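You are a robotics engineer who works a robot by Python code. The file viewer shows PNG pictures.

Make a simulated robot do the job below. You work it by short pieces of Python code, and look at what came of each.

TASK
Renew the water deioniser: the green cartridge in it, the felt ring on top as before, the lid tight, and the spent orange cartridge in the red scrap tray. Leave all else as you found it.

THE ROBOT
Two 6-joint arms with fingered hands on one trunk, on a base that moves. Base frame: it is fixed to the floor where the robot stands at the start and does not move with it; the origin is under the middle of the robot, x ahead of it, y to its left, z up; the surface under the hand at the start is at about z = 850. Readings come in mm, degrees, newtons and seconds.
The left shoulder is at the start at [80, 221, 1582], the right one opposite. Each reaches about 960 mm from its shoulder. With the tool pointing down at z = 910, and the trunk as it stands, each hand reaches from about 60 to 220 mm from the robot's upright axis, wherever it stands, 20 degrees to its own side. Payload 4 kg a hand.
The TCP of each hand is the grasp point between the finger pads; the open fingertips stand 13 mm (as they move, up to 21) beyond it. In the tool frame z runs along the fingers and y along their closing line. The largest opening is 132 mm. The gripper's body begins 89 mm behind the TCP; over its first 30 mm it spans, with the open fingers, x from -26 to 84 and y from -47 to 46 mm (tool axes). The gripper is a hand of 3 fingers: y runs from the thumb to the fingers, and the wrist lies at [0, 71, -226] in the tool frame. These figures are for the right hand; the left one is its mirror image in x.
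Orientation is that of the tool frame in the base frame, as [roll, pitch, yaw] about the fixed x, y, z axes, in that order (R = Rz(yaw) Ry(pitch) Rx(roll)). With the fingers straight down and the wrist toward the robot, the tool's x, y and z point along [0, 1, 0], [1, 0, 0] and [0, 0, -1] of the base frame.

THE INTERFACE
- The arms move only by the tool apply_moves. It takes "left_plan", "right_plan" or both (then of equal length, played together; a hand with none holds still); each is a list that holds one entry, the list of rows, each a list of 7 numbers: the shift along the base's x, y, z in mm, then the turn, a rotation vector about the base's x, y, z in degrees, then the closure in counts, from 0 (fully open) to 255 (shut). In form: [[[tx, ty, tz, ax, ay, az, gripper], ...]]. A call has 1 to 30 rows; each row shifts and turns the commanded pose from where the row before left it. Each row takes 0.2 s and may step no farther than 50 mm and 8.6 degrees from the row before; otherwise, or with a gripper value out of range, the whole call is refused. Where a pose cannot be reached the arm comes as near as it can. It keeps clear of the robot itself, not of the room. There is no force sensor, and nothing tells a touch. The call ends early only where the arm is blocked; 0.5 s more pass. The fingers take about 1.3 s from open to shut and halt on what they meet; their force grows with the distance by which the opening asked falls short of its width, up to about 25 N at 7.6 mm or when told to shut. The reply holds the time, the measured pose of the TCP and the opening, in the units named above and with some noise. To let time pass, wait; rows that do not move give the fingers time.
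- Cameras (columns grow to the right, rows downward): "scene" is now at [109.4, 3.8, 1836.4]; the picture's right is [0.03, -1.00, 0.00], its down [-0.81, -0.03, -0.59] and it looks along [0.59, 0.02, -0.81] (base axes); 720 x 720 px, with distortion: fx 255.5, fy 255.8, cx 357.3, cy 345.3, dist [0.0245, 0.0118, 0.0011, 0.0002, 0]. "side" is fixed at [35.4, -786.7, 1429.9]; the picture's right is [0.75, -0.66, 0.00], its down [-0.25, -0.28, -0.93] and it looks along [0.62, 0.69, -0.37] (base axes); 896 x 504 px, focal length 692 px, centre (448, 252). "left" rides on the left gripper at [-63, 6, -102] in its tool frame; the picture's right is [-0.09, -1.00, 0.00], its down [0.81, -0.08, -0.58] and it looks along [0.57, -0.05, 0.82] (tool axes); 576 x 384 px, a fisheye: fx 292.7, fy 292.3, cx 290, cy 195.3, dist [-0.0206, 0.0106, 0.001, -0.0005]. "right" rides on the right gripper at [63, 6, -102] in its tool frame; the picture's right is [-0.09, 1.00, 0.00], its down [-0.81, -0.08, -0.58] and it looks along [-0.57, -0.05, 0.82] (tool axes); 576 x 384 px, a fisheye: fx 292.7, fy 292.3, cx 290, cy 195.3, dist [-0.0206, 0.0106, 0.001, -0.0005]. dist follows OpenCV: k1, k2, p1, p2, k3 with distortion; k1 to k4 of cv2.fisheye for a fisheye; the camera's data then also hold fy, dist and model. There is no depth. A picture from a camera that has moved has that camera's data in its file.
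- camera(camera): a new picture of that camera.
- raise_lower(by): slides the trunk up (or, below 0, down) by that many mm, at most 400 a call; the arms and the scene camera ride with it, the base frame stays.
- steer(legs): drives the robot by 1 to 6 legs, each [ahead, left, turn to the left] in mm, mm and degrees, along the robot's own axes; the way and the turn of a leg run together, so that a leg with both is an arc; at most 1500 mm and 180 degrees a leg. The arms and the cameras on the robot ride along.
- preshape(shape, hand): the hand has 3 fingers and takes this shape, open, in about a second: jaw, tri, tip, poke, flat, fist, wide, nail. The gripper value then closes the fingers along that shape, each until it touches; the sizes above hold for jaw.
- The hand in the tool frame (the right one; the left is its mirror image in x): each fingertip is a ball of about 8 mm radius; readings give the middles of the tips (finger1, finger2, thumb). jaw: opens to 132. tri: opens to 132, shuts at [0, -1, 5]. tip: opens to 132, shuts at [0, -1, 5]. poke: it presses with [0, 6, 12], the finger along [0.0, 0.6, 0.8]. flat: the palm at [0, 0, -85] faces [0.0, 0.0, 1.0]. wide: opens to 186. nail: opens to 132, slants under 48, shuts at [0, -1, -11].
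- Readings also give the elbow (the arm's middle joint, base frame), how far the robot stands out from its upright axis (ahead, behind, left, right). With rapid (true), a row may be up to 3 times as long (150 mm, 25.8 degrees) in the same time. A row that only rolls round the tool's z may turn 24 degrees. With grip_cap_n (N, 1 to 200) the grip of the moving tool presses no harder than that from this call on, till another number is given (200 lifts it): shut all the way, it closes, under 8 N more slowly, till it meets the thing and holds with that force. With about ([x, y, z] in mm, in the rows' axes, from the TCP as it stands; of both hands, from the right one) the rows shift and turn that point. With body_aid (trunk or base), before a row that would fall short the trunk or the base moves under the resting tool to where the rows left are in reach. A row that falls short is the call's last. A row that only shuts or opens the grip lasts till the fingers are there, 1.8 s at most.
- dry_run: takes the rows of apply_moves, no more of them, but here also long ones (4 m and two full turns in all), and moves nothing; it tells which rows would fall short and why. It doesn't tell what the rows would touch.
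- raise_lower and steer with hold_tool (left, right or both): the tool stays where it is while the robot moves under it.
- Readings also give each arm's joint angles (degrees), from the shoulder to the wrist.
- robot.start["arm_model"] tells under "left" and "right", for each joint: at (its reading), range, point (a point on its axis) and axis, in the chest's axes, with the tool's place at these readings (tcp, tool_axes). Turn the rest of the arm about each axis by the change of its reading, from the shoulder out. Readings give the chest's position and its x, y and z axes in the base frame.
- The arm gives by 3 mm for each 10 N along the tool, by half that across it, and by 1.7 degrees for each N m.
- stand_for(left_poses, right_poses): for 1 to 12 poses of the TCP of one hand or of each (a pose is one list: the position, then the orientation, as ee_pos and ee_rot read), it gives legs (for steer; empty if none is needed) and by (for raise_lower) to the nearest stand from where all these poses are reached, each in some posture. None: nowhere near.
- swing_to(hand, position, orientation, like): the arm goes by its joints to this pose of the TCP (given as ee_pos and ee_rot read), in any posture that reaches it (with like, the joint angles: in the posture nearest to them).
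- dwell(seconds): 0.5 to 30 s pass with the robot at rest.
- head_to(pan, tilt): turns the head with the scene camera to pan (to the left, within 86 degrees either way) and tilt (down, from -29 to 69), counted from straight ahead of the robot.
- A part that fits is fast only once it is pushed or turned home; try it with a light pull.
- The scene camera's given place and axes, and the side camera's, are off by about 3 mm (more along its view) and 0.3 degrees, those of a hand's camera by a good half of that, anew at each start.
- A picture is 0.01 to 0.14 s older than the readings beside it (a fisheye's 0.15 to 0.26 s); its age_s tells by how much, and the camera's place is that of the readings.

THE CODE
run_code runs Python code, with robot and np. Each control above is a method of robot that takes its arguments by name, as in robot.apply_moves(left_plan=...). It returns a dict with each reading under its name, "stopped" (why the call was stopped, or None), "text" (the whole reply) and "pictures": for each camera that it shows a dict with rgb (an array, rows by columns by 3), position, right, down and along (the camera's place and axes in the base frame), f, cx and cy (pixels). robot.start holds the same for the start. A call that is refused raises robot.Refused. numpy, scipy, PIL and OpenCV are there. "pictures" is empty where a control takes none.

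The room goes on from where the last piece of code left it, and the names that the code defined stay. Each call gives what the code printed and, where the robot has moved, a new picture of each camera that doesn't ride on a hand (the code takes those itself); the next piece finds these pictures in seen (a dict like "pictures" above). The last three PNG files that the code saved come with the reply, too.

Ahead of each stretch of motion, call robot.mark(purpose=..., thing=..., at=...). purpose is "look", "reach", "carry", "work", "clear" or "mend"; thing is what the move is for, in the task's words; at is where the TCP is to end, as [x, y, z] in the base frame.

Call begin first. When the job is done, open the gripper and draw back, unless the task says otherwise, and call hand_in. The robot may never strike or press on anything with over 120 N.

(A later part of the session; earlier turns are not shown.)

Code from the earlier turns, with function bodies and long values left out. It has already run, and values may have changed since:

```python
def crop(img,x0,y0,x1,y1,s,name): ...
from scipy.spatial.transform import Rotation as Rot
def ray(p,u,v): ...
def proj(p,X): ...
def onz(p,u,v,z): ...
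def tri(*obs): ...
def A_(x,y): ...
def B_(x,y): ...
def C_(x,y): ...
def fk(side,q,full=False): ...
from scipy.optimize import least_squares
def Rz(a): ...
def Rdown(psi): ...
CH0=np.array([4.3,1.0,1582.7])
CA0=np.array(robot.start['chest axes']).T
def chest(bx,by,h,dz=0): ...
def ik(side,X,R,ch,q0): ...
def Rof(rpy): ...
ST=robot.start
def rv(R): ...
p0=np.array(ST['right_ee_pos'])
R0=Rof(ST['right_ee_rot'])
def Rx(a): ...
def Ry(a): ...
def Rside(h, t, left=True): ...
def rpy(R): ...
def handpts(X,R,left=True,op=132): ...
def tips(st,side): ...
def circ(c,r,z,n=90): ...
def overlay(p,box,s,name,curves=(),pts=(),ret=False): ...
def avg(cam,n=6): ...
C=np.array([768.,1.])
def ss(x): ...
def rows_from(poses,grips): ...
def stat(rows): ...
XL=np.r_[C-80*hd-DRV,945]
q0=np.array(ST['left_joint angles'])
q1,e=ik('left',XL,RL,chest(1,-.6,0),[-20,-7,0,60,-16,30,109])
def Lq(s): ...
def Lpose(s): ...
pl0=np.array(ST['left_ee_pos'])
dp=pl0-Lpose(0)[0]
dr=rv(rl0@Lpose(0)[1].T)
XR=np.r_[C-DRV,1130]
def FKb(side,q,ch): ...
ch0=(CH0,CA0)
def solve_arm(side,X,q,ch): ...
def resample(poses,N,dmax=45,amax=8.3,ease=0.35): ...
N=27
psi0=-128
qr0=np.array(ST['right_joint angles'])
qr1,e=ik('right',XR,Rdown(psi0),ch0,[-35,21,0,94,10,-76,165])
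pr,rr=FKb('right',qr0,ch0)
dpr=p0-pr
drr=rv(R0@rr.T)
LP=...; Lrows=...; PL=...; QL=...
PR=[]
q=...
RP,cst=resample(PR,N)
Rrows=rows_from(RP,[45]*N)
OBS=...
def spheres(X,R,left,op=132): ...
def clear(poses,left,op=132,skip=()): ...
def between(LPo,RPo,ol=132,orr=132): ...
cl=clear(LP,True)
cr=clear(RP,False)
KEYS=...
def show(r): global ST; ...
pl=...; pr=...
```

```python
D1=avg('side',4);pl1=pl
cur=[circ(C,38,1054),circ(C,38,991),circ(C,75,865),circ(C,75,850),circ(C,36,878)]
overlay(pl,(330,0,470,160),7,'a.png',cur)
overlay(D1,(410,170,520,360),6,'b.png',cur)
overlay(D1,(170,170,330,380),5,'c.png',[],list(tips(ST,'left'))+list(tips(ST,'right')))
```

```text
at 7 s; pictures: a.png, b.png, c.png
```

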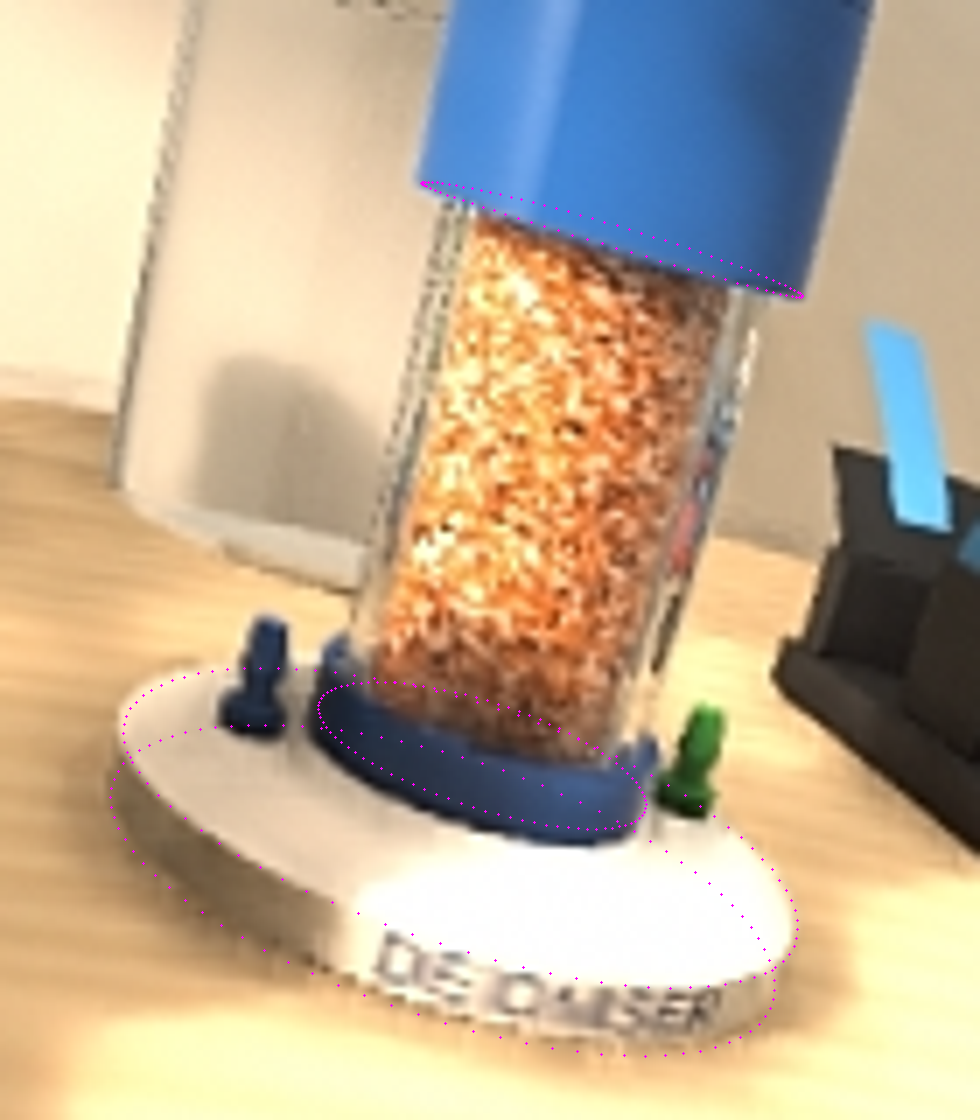

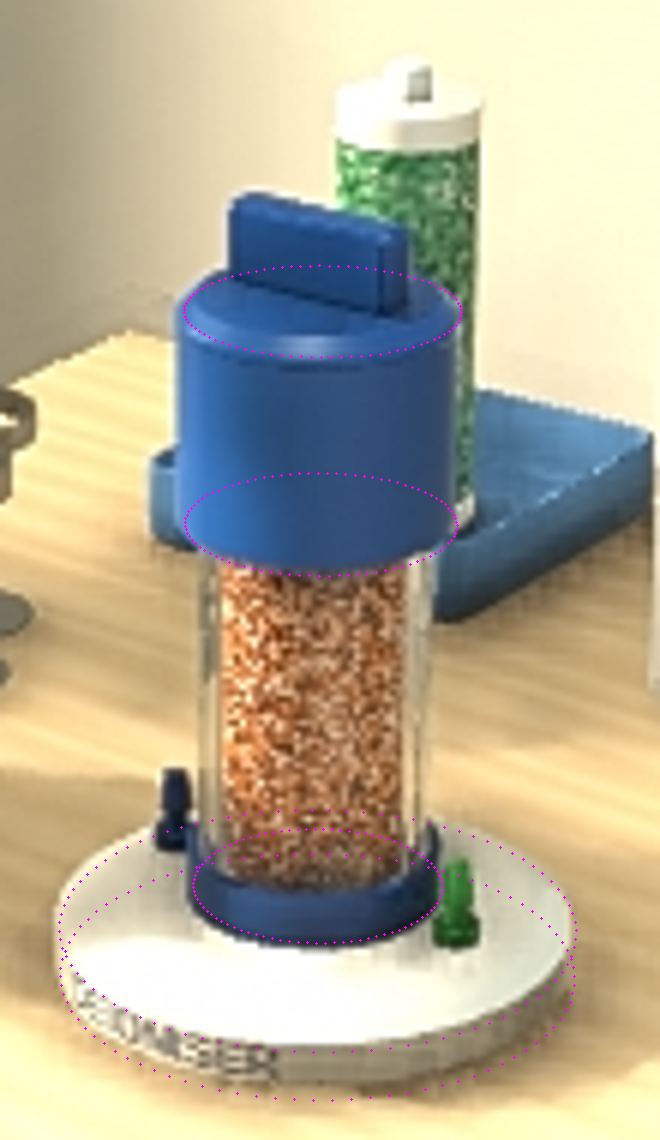

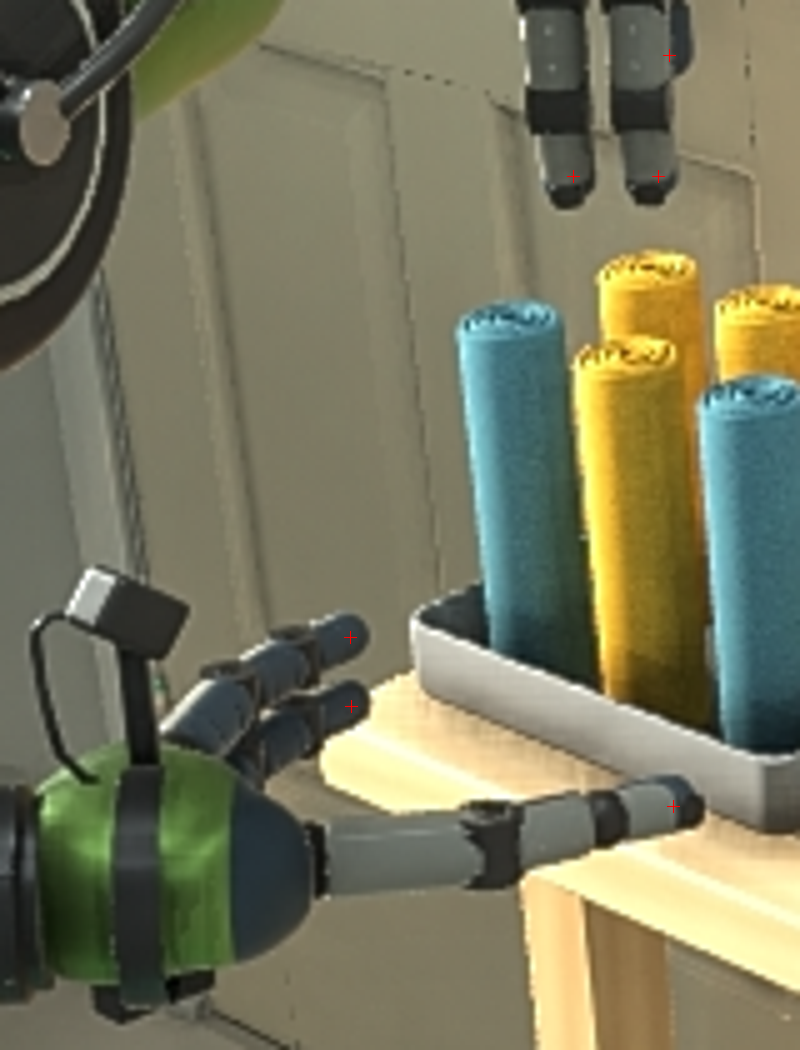

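```python
def cur_pose(side): return np.array(ST[side+'_ee_pos']),Rof(ST[side+'_ee_rot'])
pL,rL=cur_pose('left');pR,rR=cur_pose('right')
d3=np.array([236,-114,0.])
print(clear([(pL+d3*s,rL) for s in np.linspace(0,1,21)],True),clear([(pR+d3*s,rR) for s in np.linspace(0,1,21)],False,109))
robot.mark(purpose='reach',thing='deioniser (drive up to it)',at=[768,1,1130])
r=robot.steer(legs=[[236,-114,0]]);show(r)
pl=avg('left',2);pr=avg('right',2)
overlay(pl,(0,0,576,384),2,'a.png',cur);overlay(pr,(0,0,576,384),2,'b.png',cur)
```

```text
[('roll1', (38, 10)), ('dbase', (38, 20)), ('gtray1', (49, 11)), ('deion', (55, 20)), ('table', (60, 20))] [('deion', (39, 19)), ('roll1', (112, 2)), ('roll2', (118, 6)), ('roll4', (122, 0)), ('roll5', (140, 3))]
time : 9.7
left_ee_pos : [690.4, -15.6, 945.5]
left_ee_rot : [-178.6, 85.1, -166.6]
left_opening : 131.9
left_joint angles : [-36.0, -16.5, 0.0, 67.2, 13.4, 36.4, 82.8]
right_ee_pos : [768.1, 0.6, 1130.3]
right_ee_rot : [179.9, -0.3, -37.9]
right_opening : 108.7
right_joint angles : [-34.6, 20.7, 0.0, 94.6, 11.2, -76.9, 163.6]
robot x, y, heading : [238.8, -114.0, -0.0]
chest position : [238.4, -113.9, 1581.9]
stopped : None
at 10 s; pictures: scene, side, a.png, b.png
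```

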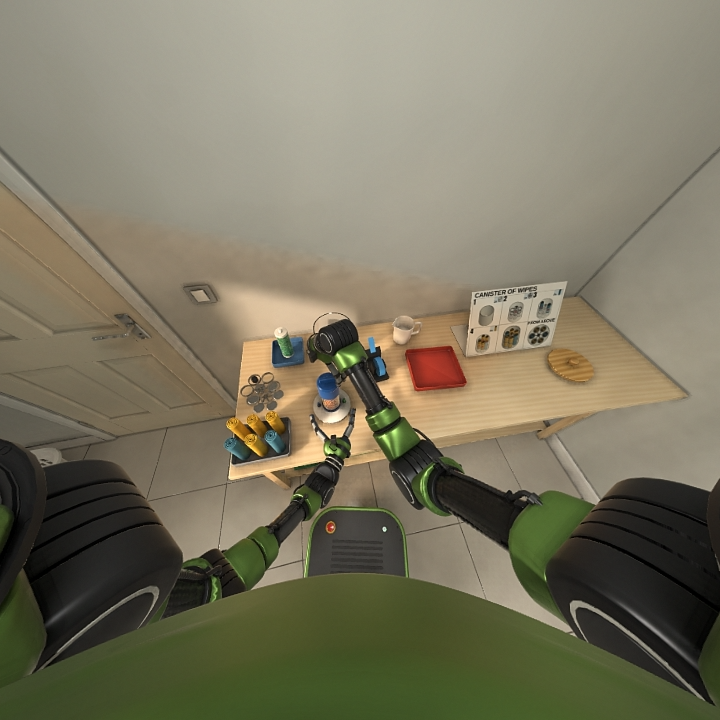

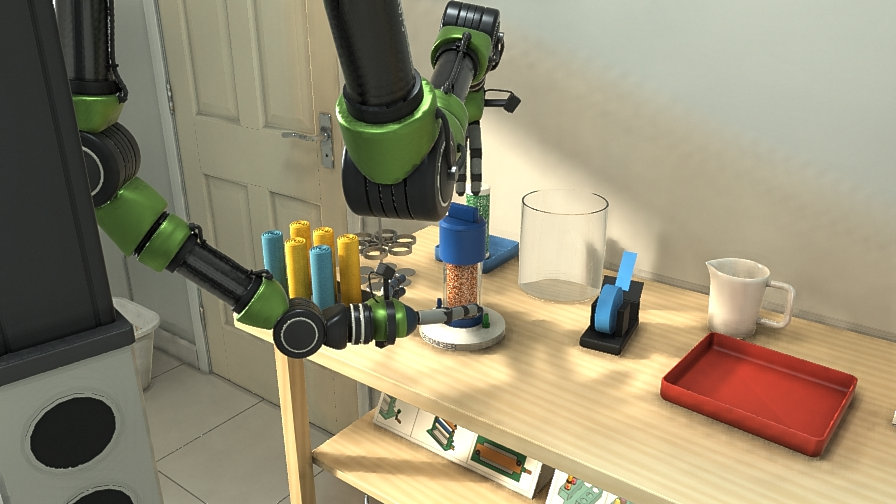

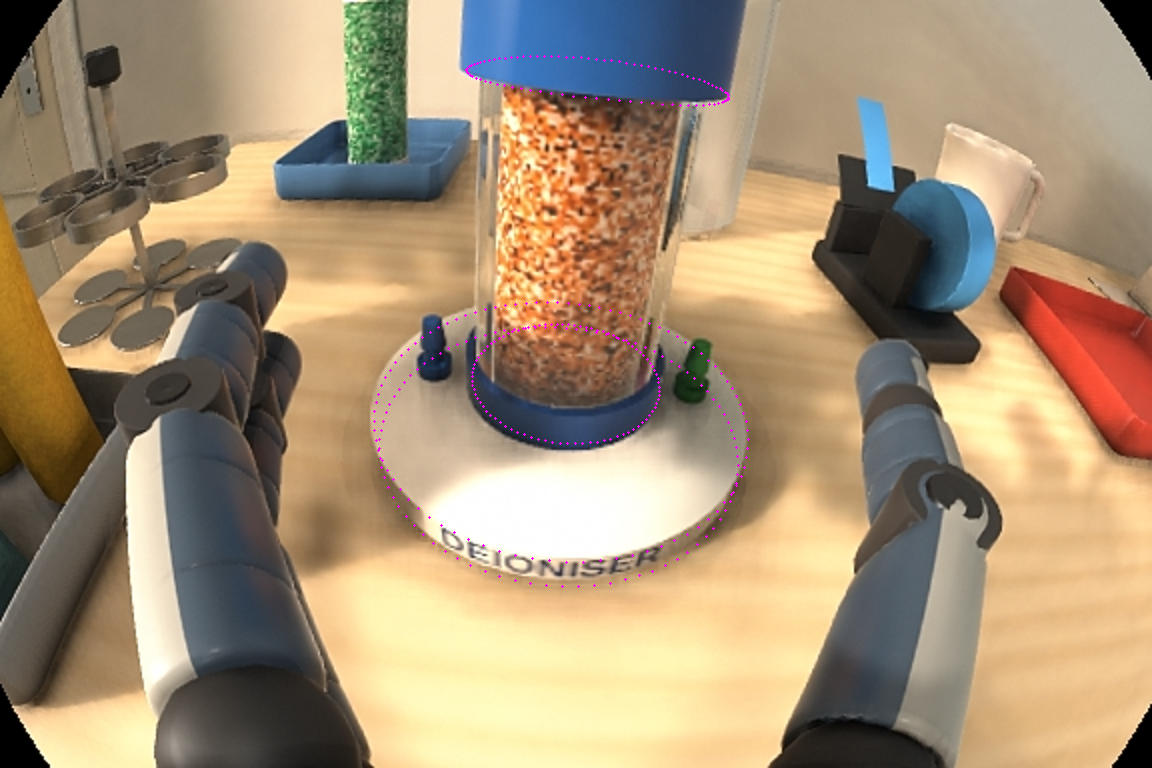

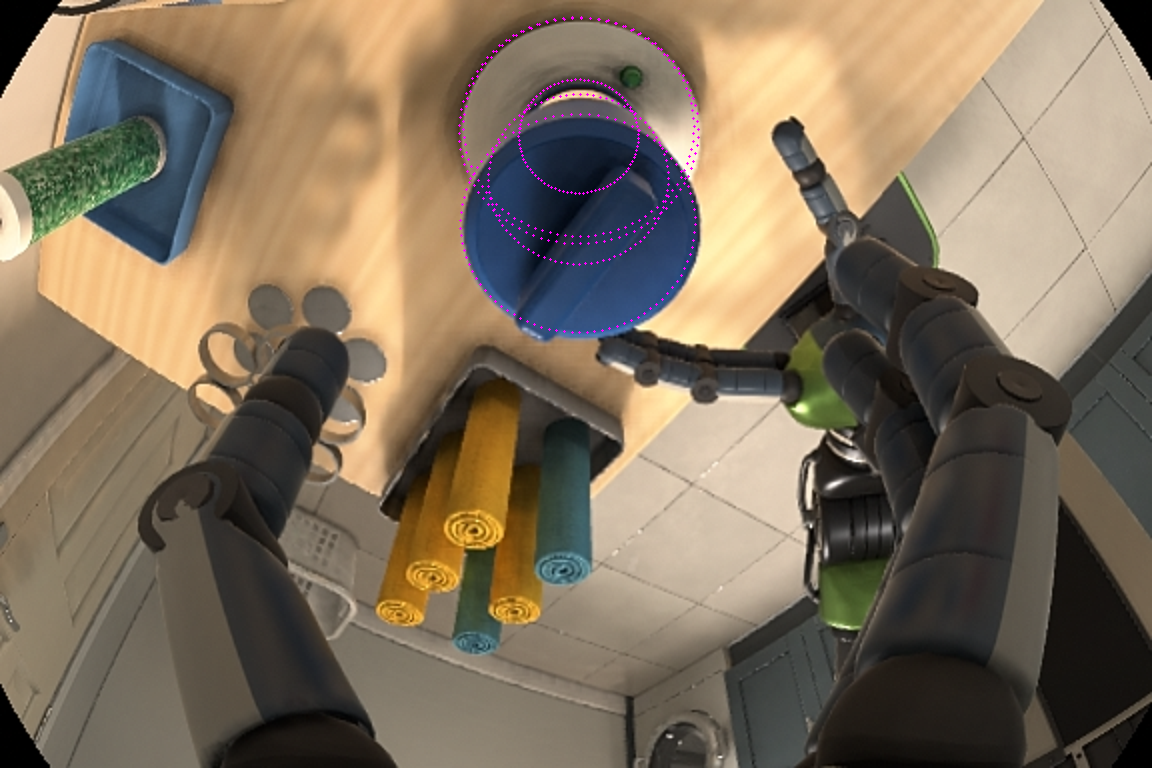

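```python
cur2=[circ(C,39,1052),circ(C,39,991),circ(C,75,867),circ(C,32,900),circ(C,32,950),circ(C,25,950)]
overlay(pl,(170,0,390,300),4,'a.png',cur2,list(tips(ST,'left')))
overlay(pr,(130,0,500,220),3.5,'b.png',cur2,list(tips(ST,'right')))
pR,rR=cur_pose('right')
for z in (1016,1020,1026):
    rows=[[0,0,z-pR[2],0,0,0,45]]+[[0,0,0,0,0,12,45]]*28
    print(z,robot.dry_run(right_plan=[[list(map(float,x)) for x in rows]])['text'].split('\n')[0])
chN=(np.array(ST['chest position']),np.array(ST['chest axes']).T);print(chN)
q=np.array(ST['right_joint angles'])
for a in range(0,337,24):
    q,e=ik('right',[768,1,1020],Rdown(-128+a),chN,q);print(a,q.round(),round(e,1))
```

```text
1016 every row is in reach
1020 every row is in reach
1026 right hand would fall short: row 12, 13, 14, 15, 16, 17 (row 12: joint 5 at its end (1 is at the shoulder); short by 2.0 mm and 3.0 degrees; another posture of the arm reaches the last pose; with body_aid the robot looks for a place from which the rows are in reach)
(array([ 238.4, -113.9, 1581.9]), array([[ 1.,  0.,  0.],
       [-0.,  1.,  0.],
       [-0., -0.,  1.]]))
0 [-35.  18.   0.  79.  13. -60. 160.] 0.0
24 [-32.  21.   0.  75.  29. -68. 131.] 0.0
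48 [-30.  25.   0.  69.  38. -81. 108.] 0.0
72 [-30.  31.   0.  60.  40. -93.  87.] 0.0
96 [ -30.   37.    0.   49.   36. -104.   66.] 0.0
120 [ -32.   44.    0.   37.   26. -111.   43.] 0.0
144 [ -34.   50.    0.   24.   13. -113.   19.] 0.0
168 [ -37.   54.    0.   17.   -2. -111.   -3.] 0.0
192 [ -40.   48.    0.   28.  -17. -113.  -26.] 0.0
216 [ -42.   42.    0.   40.  -29. -110.  -50.] 0.0
240 [ -43.   35.    0.   52.  -38. -102.  -72.] 0.0
264 [-44.  29.   0.  62. -40. -90. -93.] 0.0
288 [ -43.   24.    0.   71.  -36.  -77. -114.] 0.0
312 [ -41.   20.    0.   77.  -25.  -65. -139.] 0.0
336 [ -38.   18.    0.   80.   -7.  -58. -169.] 0.0
at 10 s; pictures: scene, side, a.png, b.png
```

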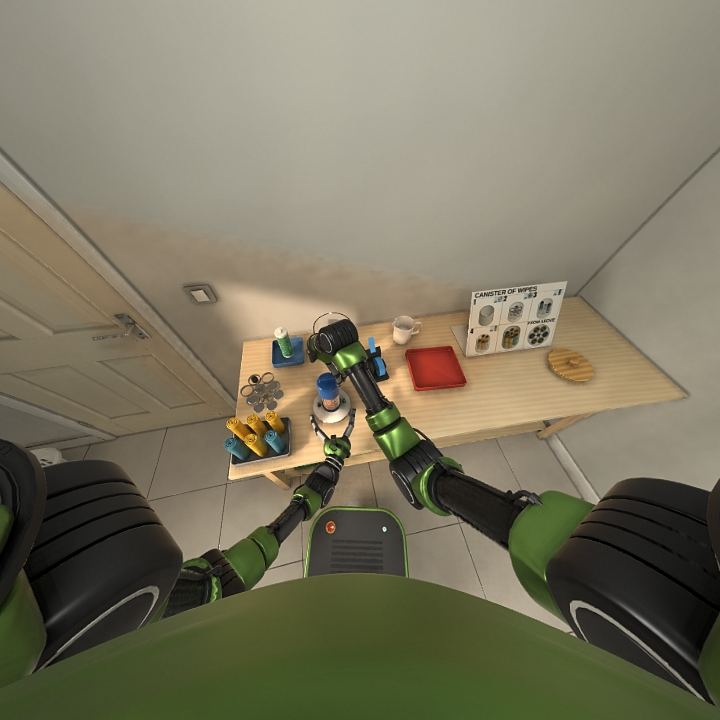

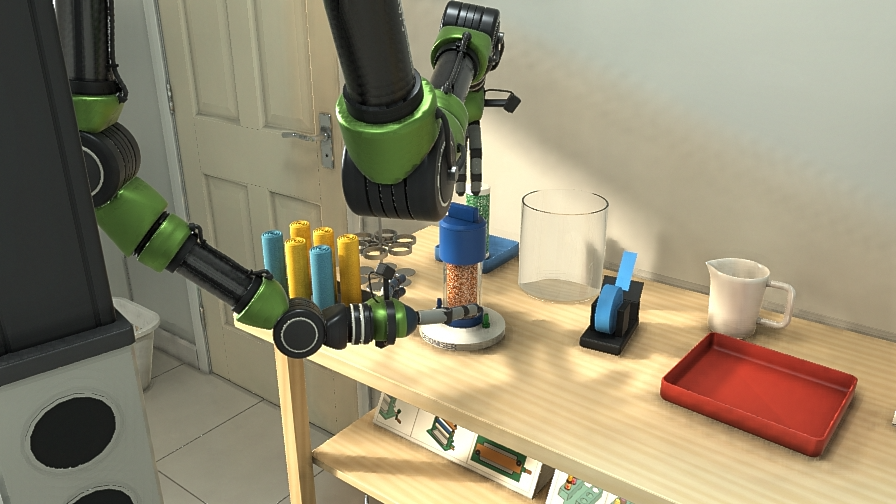

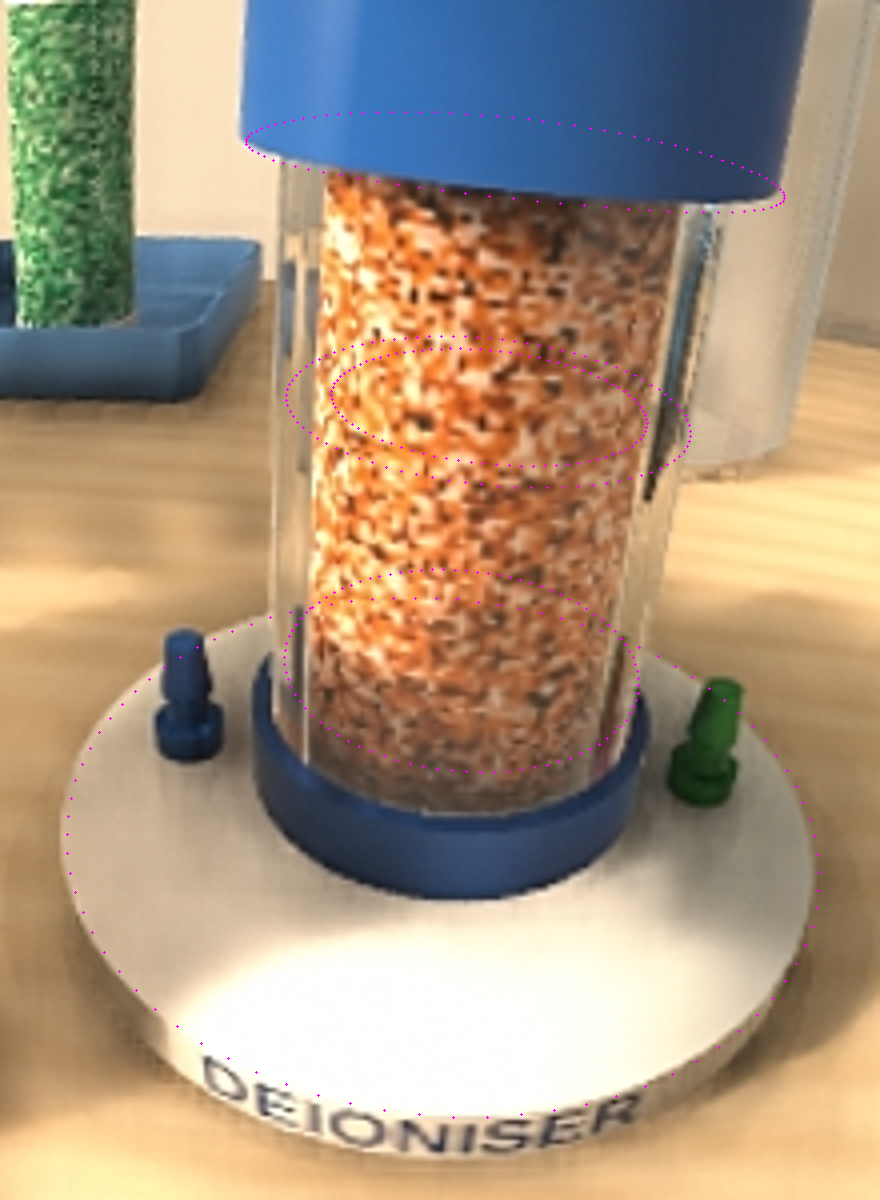

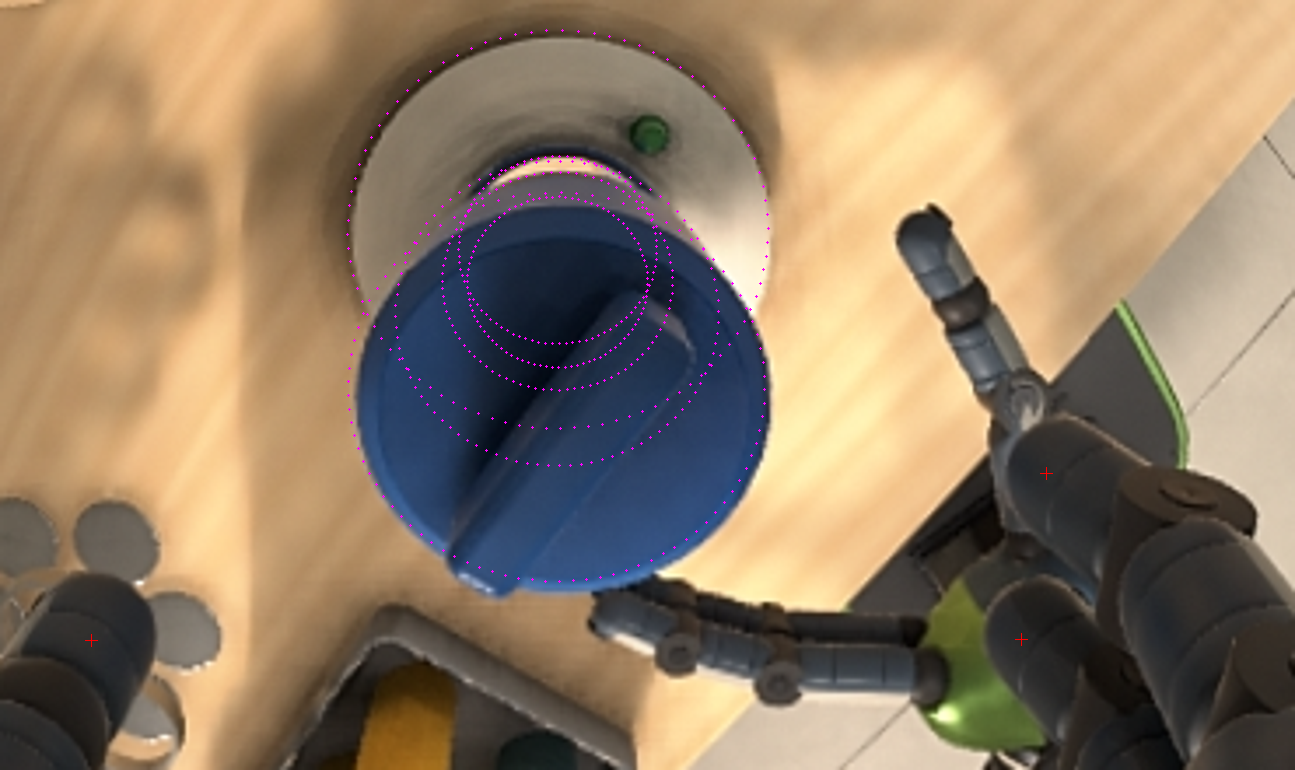

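```python
C=np.array([766.5,1.8])
from scipy.spatial.transform import Slerp
def line(a,b,n,ease=1.0):
    sl=Slerp([0,1],Rot.from_matrix(np.array([a[1],b[1]])))
    u=np.linspace(0,1,n+1);u=np.clip((1-ease)*u+ease*ss(u),0,1)
    return [(a[0]+(b[0]-a[0])*t,sl(t).as_matrix()) for t in u]
LPo=line(cur_pose('left'),(np.r_[C,931],Rside(12,5)),8,.7)
RPo=line(cur_pose('right'),(np.r_[C,1017],Rdown(-128)),8,.7)
print(between(LPo,RPo,120,109),clear(LPo,True,120,('deion','dbase')))
robot.mark(purpose='reach',thing='deioniser tube and lid',at=[766.5,1.8,1017])
r=robot.apply_moves(left_plan=[rows_from(LPo,[0,10,20,30,45,60,60,60])],right_plan=[rows_from(RPo,[45]*5+[55]*3)]);show(r)
pl=avg('left',2);pr=avg('right',2)
cur2=[circ(C,38.5,1052),circ(C,38.5,991),circ(C,75,867),circ(C,32,931)]
overlay(pl,(0,0,576,384),2,'a.png',cur2,list(tips(ST,'left'))+list(tips(ST,'right')));overlay(pr,(0,0,576,384),2,'b.png',cur2,list(tips(ST,'right')))
print(r['left_fingertips'],r['right_fingertips'])
```

```text
(25, 8) [('table', (45, 8)), ('gtray1', (87, 8)), ('roll1', (91, 8)), ('gtray2', (97, 4)), ('roll2', (103, 3))]
time : 11.9
left_ee_pos : [765.6, 2.1, 929.8]
left_ee_rot : [-179.8, 85.0, -167.8]
left_opening : 97.0
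left_joint angles : [-21.2, -6.3, 0.0, 54.9, -11.1, 38.2, 101.5]
right_ee_pos : [766.8, 1.3, 1015.9]
right_ee_rot : [-180.0, 0.2, -37.9]
right_opening : 104.3
right_joint angles : [-34.7, 17.3, 0.0, 80.3, 13.0, -59.6, 159.8]
robot x, y, heading : [238.8, -113.9, -0.0]
chest position : [239.8, -113.6, 1582.0]
stopped : None
["left joints allow a turn about the tool's z of: [30.0, -40.0]", "right joints allow a turn about the tool's z of: [10.0, -330.0]"]
[[-12.2, 56.1, 6.6], [11.5, 55.3, 5.6], [0.9, -55.0, 4.9]] [[12.1, 59.1, 5.7], [-12.0, 60.2, 6.4], [-0.4, -61.6, 4.4]]
at 12 s; pictures: scene, side, a.png, b.png
```

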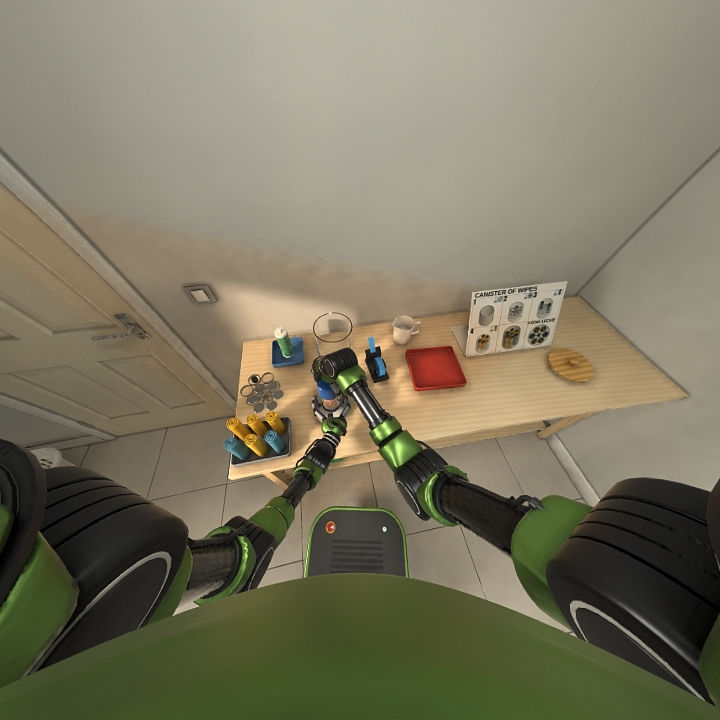

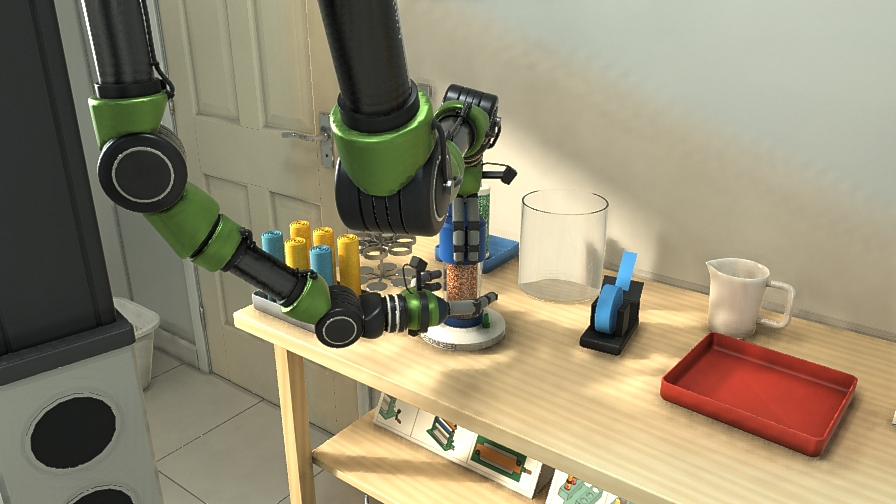

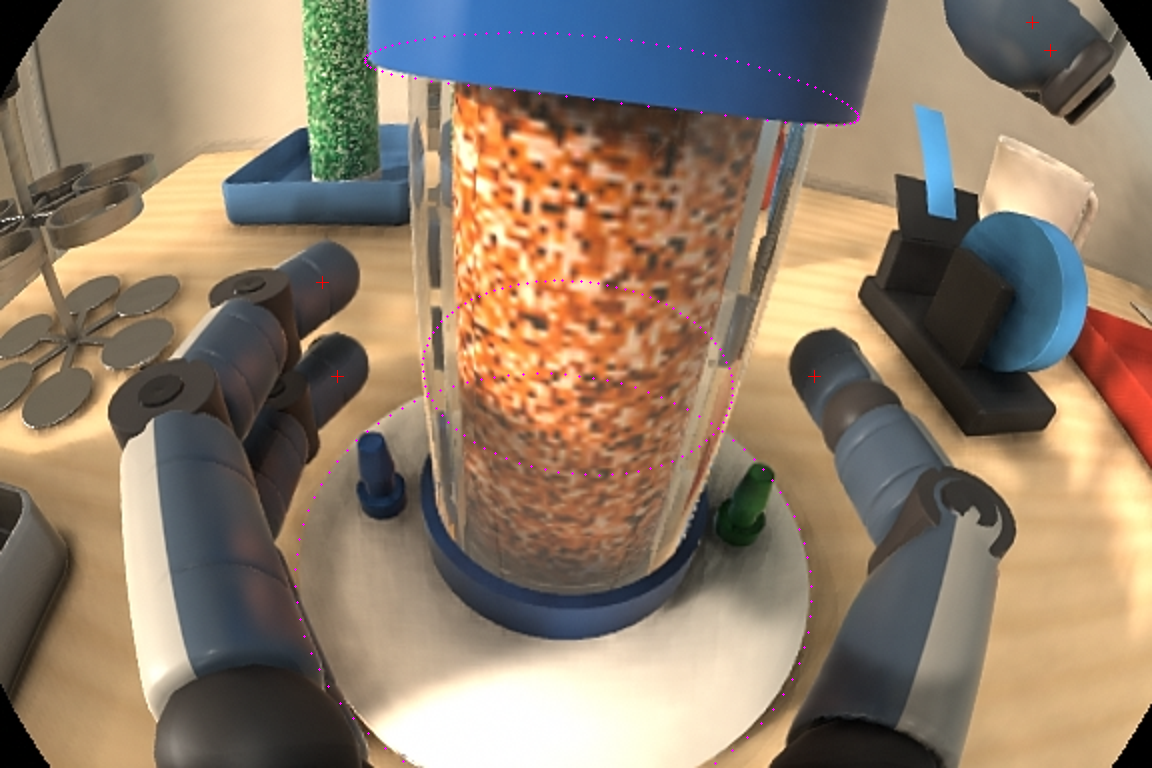

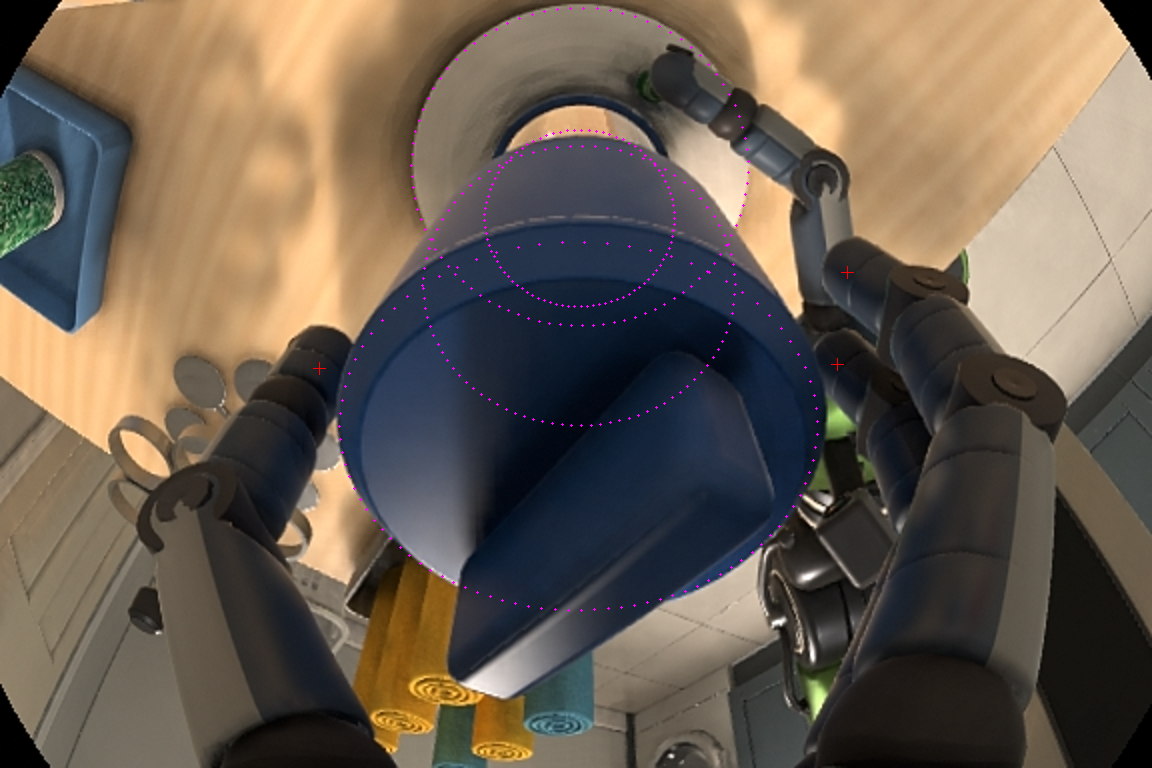

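```python
robot.mark(purpose='reach',thing='deioniser tube and lid (grip)',at=[766.5,1.8,1017])
r=robot.apply_moves(left_plan=[[[0,0,0,0,0,0,255]]],right_plan=[[[0,0,0,0,0,0,255]]]);show(r)
print(r['left_fingertips'],r['right_fingertips'])
pl=avg('left',2);pr=avg('right',2);plG0=pl;prG0=pr
overlay(pl,(0,0,576,384),2,'a.png',cur2,list(tips(ST,'left'))+list(tips(ST,'right')));overlay(pr,(0,0,576,384),2,'b.png',cur2,list(tips(ST,'right')))
```

```text
time : 14.2
left_ee_pos : [768.1, 1.6, 929.4]
left_ee_rot : [179.7, 85.0, -168.1]
left_opening : 58.6
left_joint angles : [-21.3, -6.2, 0.0, 54.8, -10.7, 38.1, 101.2]
right_ee_pos : [766.7, 2.4, 1016.5]
right_ee_rot : [179.9, 0.1, -37.9]
right_opening : 68.5
right_joint angles : [-34.8, 17.5, 0.0, 80.1, 12.9, -59.6, 160.0]
robot x, y, heading : [238.9, -113.9, -0.0]
chest position : [241.3, -112.8, 1582.4]
stopped : None
["left joints allow a turn about the tool's z of: [30.0, -40.0]", "right joints allow a turn about the tool's z of: [10.0, -330.0]"]
[[-11.4, 36.7, 5.3], [12.5, 37.7, 5.2], [0.1, -38.0, 3.2]] [[11.7, 42.3, 5.5], [-11.9, 41.8, 5.1], [-0.7, -44.3, 3.6]]
at 14 s; pictures: scene, side, a.png, b.png
```

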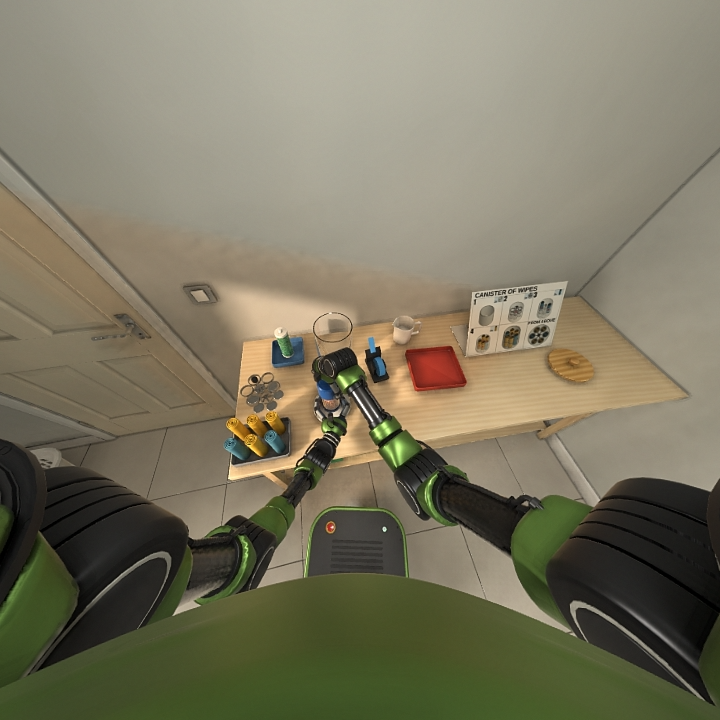

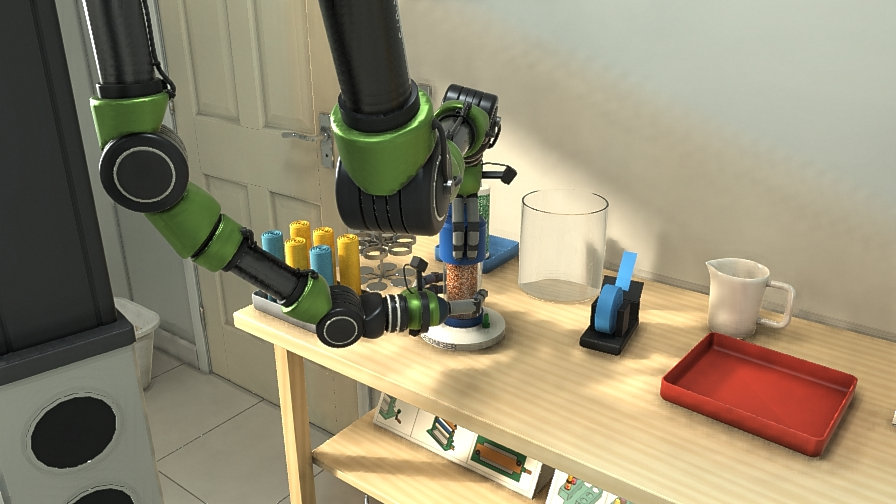

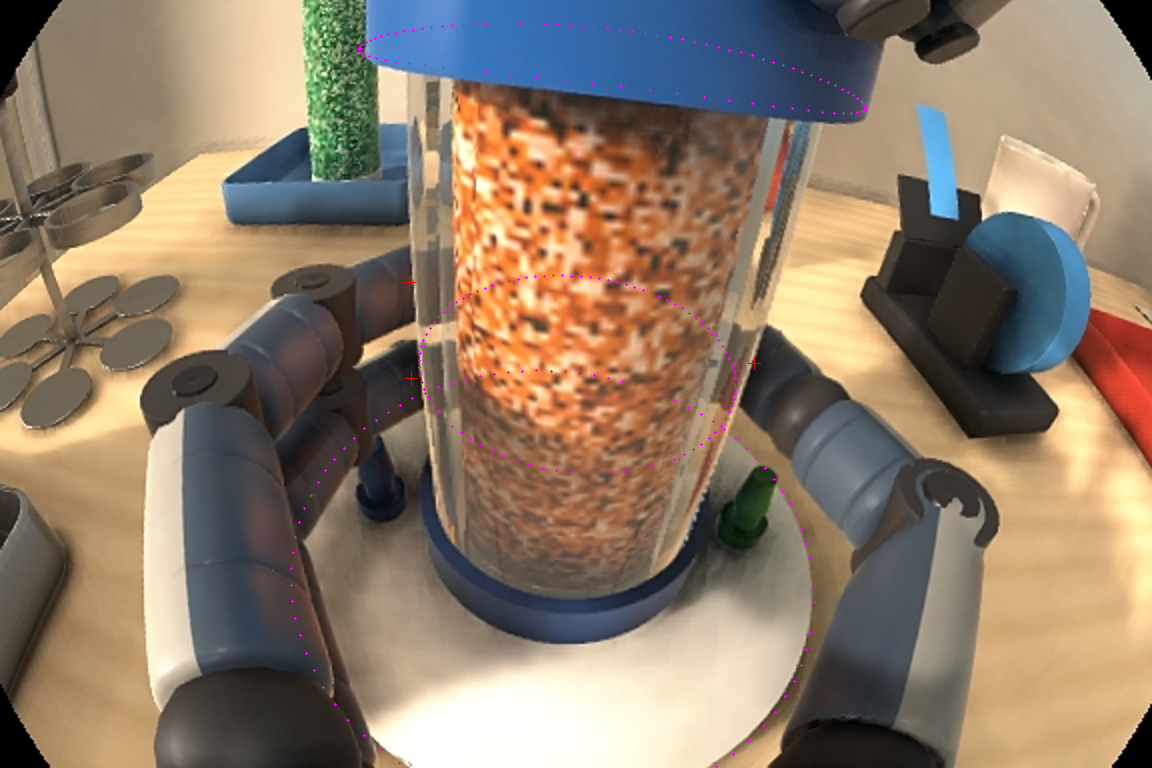

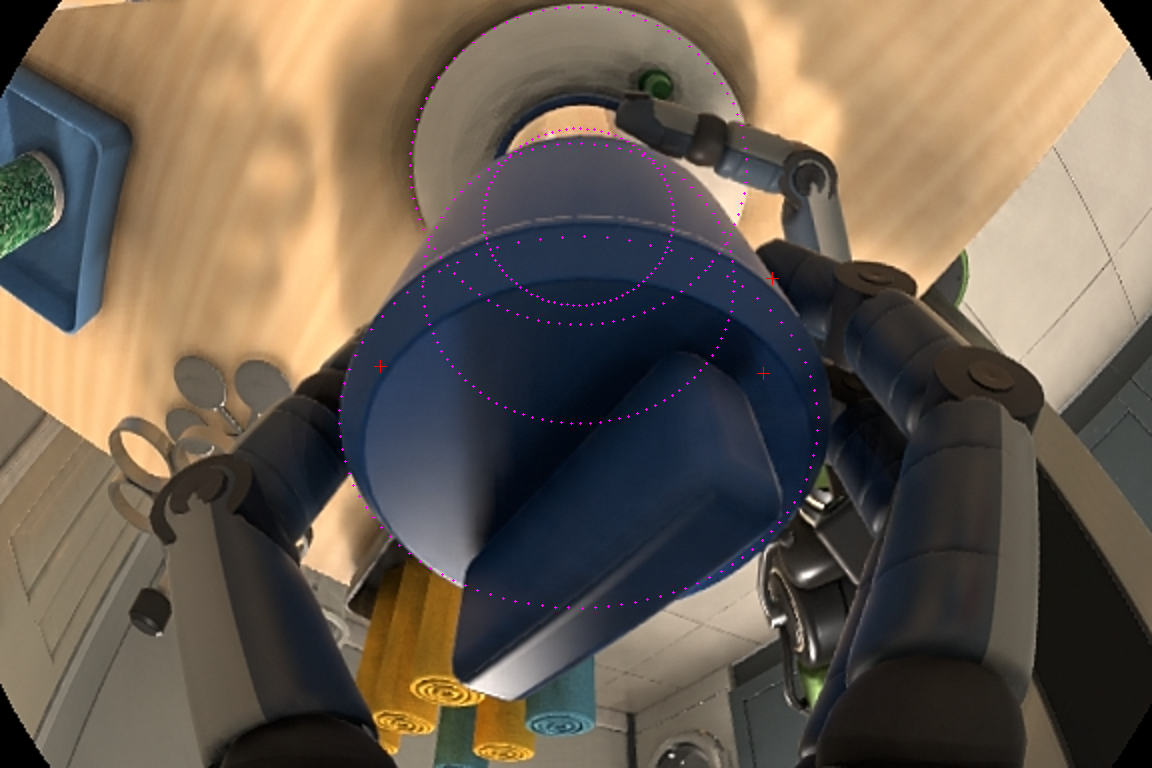

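```python
robot.mark(purpose='work',thing='lid (unscrew)',at=[766.5,1.8,1018])
rows=[[0,0,0.0,0,0,a,255] for a in [3,5,7,8,8,8,8,8,8,8,8,6,5]]
r=robot.apply_moves(right_plan=[rows]);show(r)
print(r['left_fingertips'],r['right_fingertips'])
pl=avg('left',2);pr=avg('right',2)
overlay(pl,(0,0,576,384),2,'a.png',cur2);overlay(pr,(0,0,576,384),2,'b.png',cur2)
```

```text
time : 17.3
left_ee_pos : [768.1, 1.6, 929.5]
left_ee_rot : [179.7, 85.0, -168.1]
left_opening : 58.7
left_joint angles : [-21.3, -6.1, 0.0, 54.7, -10.7, 38.1, 101.1]
right_ee_pos : [767.0, 2.6, 1016.9]
right_ee_rot : [179.8, 0.0, 52.1]
right_opening : 68.0
right_joint angles : [-30.3, 34.2, 0.0, 53.9, 37.4, -102.3, 71.7]
robot x, y, heading : [238.8, -113.9, -0.0]
chest position : [239.6, -113.5, 1581.8]
stopped : None
["right joints allow a turn about the tool's z of: [100.0, -240.0]"]
[[-11.4, 36.7, 5.3], [12.5, 37.7, 5.2], [0.1, -38.0, 3.2]] [[11.7, 42.3, 5.5], [-11.9, 41.8, 5.1], [-0.7, -44.3, 3.6]]
at 17 s; pictures: scene, side, a.png, b.png
```

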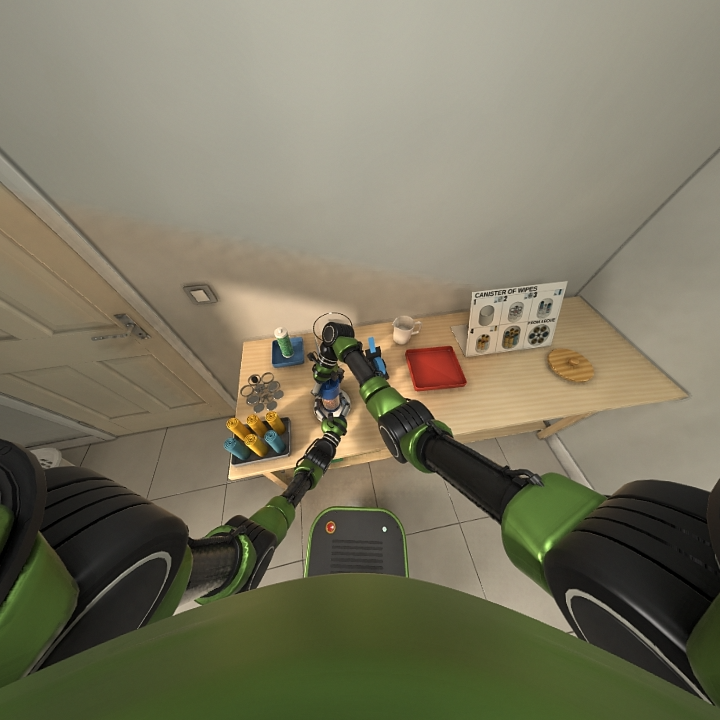

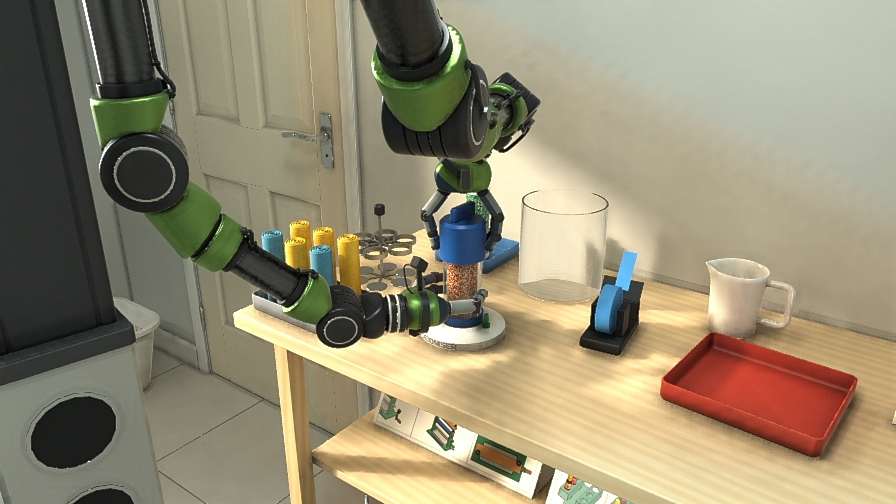

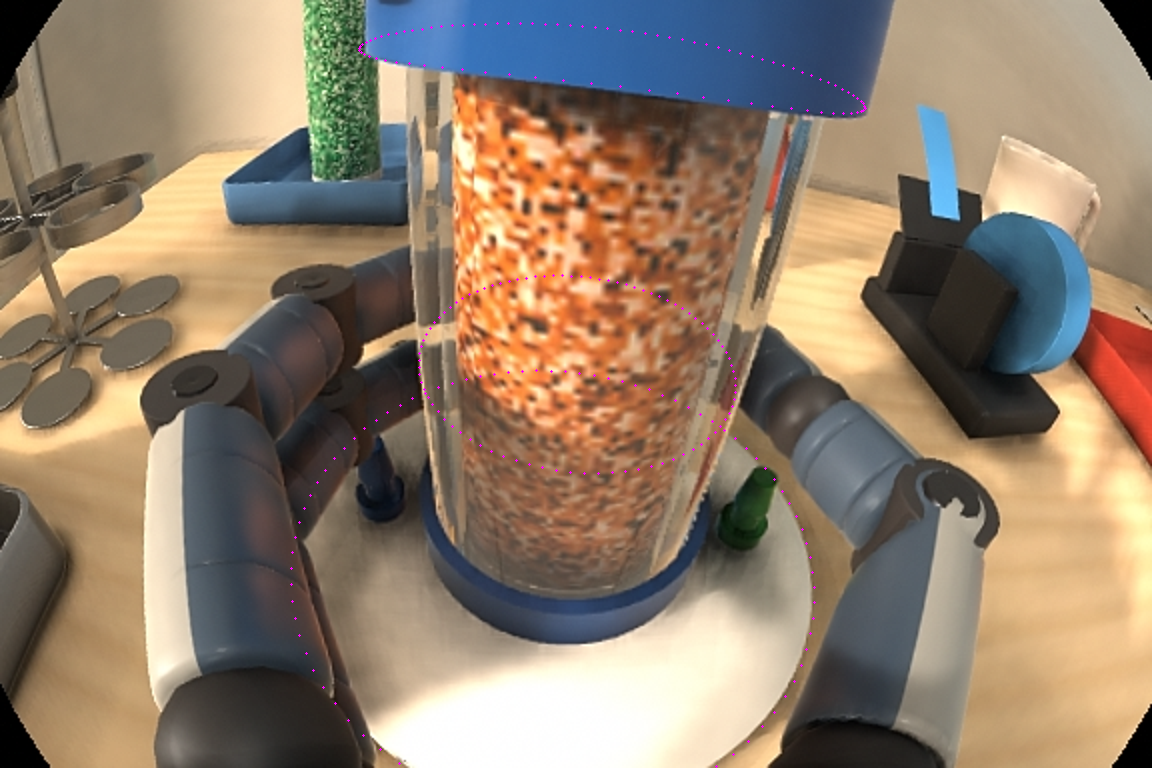

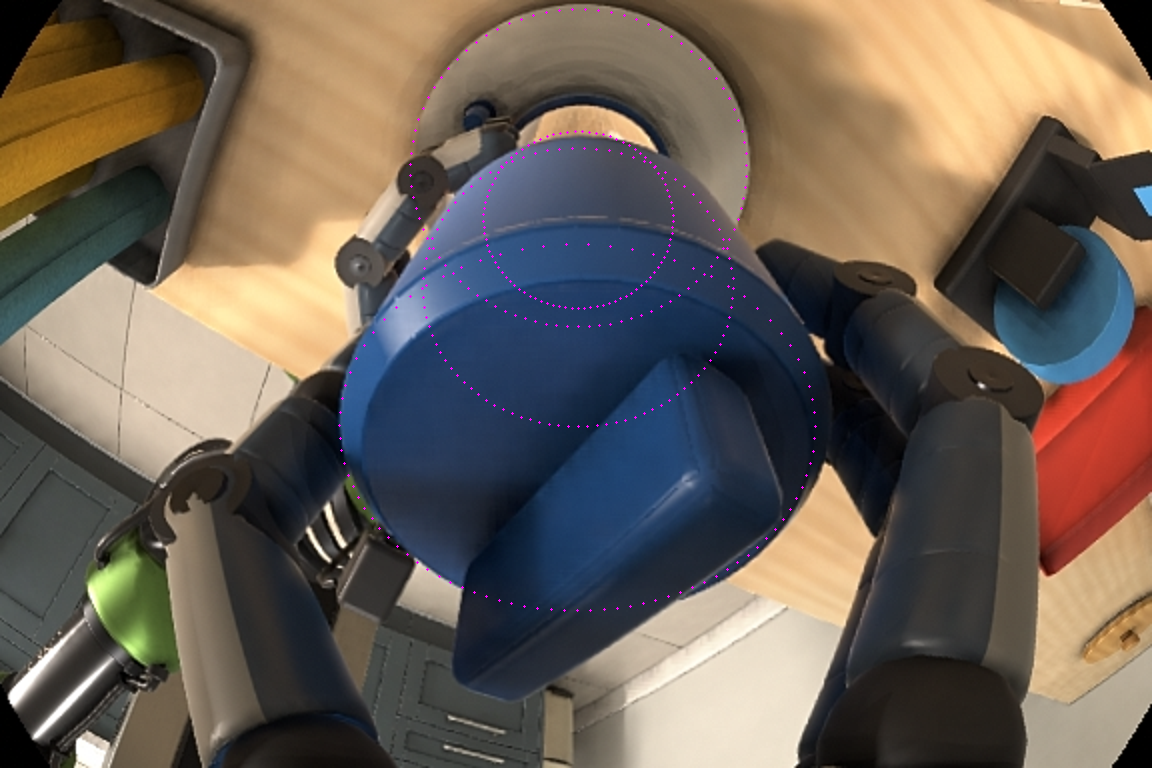

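```python
angs=[5]+[8.5]*27+[4.5]
print(sum(angs))
rows=[[0,0,a*3.2/sum(angs),0,0,a,255] for a in angs]
t=robot.dry_run(right_plan=[rows])['text'];print(t)
if t.startswith('every'):
    r=robot.apply_moves(right_plan=[rows]);show(r)
    print(r['left_fingertips'],r['right_fingertips'])
    pl=avg('left',2);pr=avg('right',2)
    overlay(pl,(0,0,576,384),2,'a.png',cur2);overlay(pr,(0,0,576,384),2,'b.png',cur2)
```

```text
239.0
every row is in reach
right fingertips at the last pose, as now bent (base frame): [[732.0, -25.0, 1014.0], [724.0, -2.0, 1014.0], [808.0, 17.0, 1015.0]]
time : 23.7
left_ee_pos : [768.2, 1.7, 929.4]
left_ee_rot : [179.7, 85.0, -168.1]
left_opening : 58.7
left_joint angles : [-21.3, -6.1, 0.0, 54.8, -10.7, 38.1, 101.2]
right_ee_pos : [767.8, 1.5, 1019.5]
right_ee_rot : [-180.0, 0.0, -68.8]
right_opening : 67.9
right_joint angles : [-39.2, 17.4, 0.0, 80.6, -13.3, -60.0, -159.4]
robot x, y, heading : [238.8, -113.9, -0.0]
chest position : [240.1, -113.3, 1581.7]
stopped : None
["right joints allow a turn about the tool's z of: [330.0, -10.0]"]
[[-11.4, 36.7, 5.3], [12.5, 37.7, 5.2], [0.1, -38.0, 3.2]] [[11.7, 42.3, 5.5], [-11.9, 41.8, 5.1], [-0.7, -44.3, 3.6]]
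at 24 s; pictures: scene, side, a.png, b.png
```

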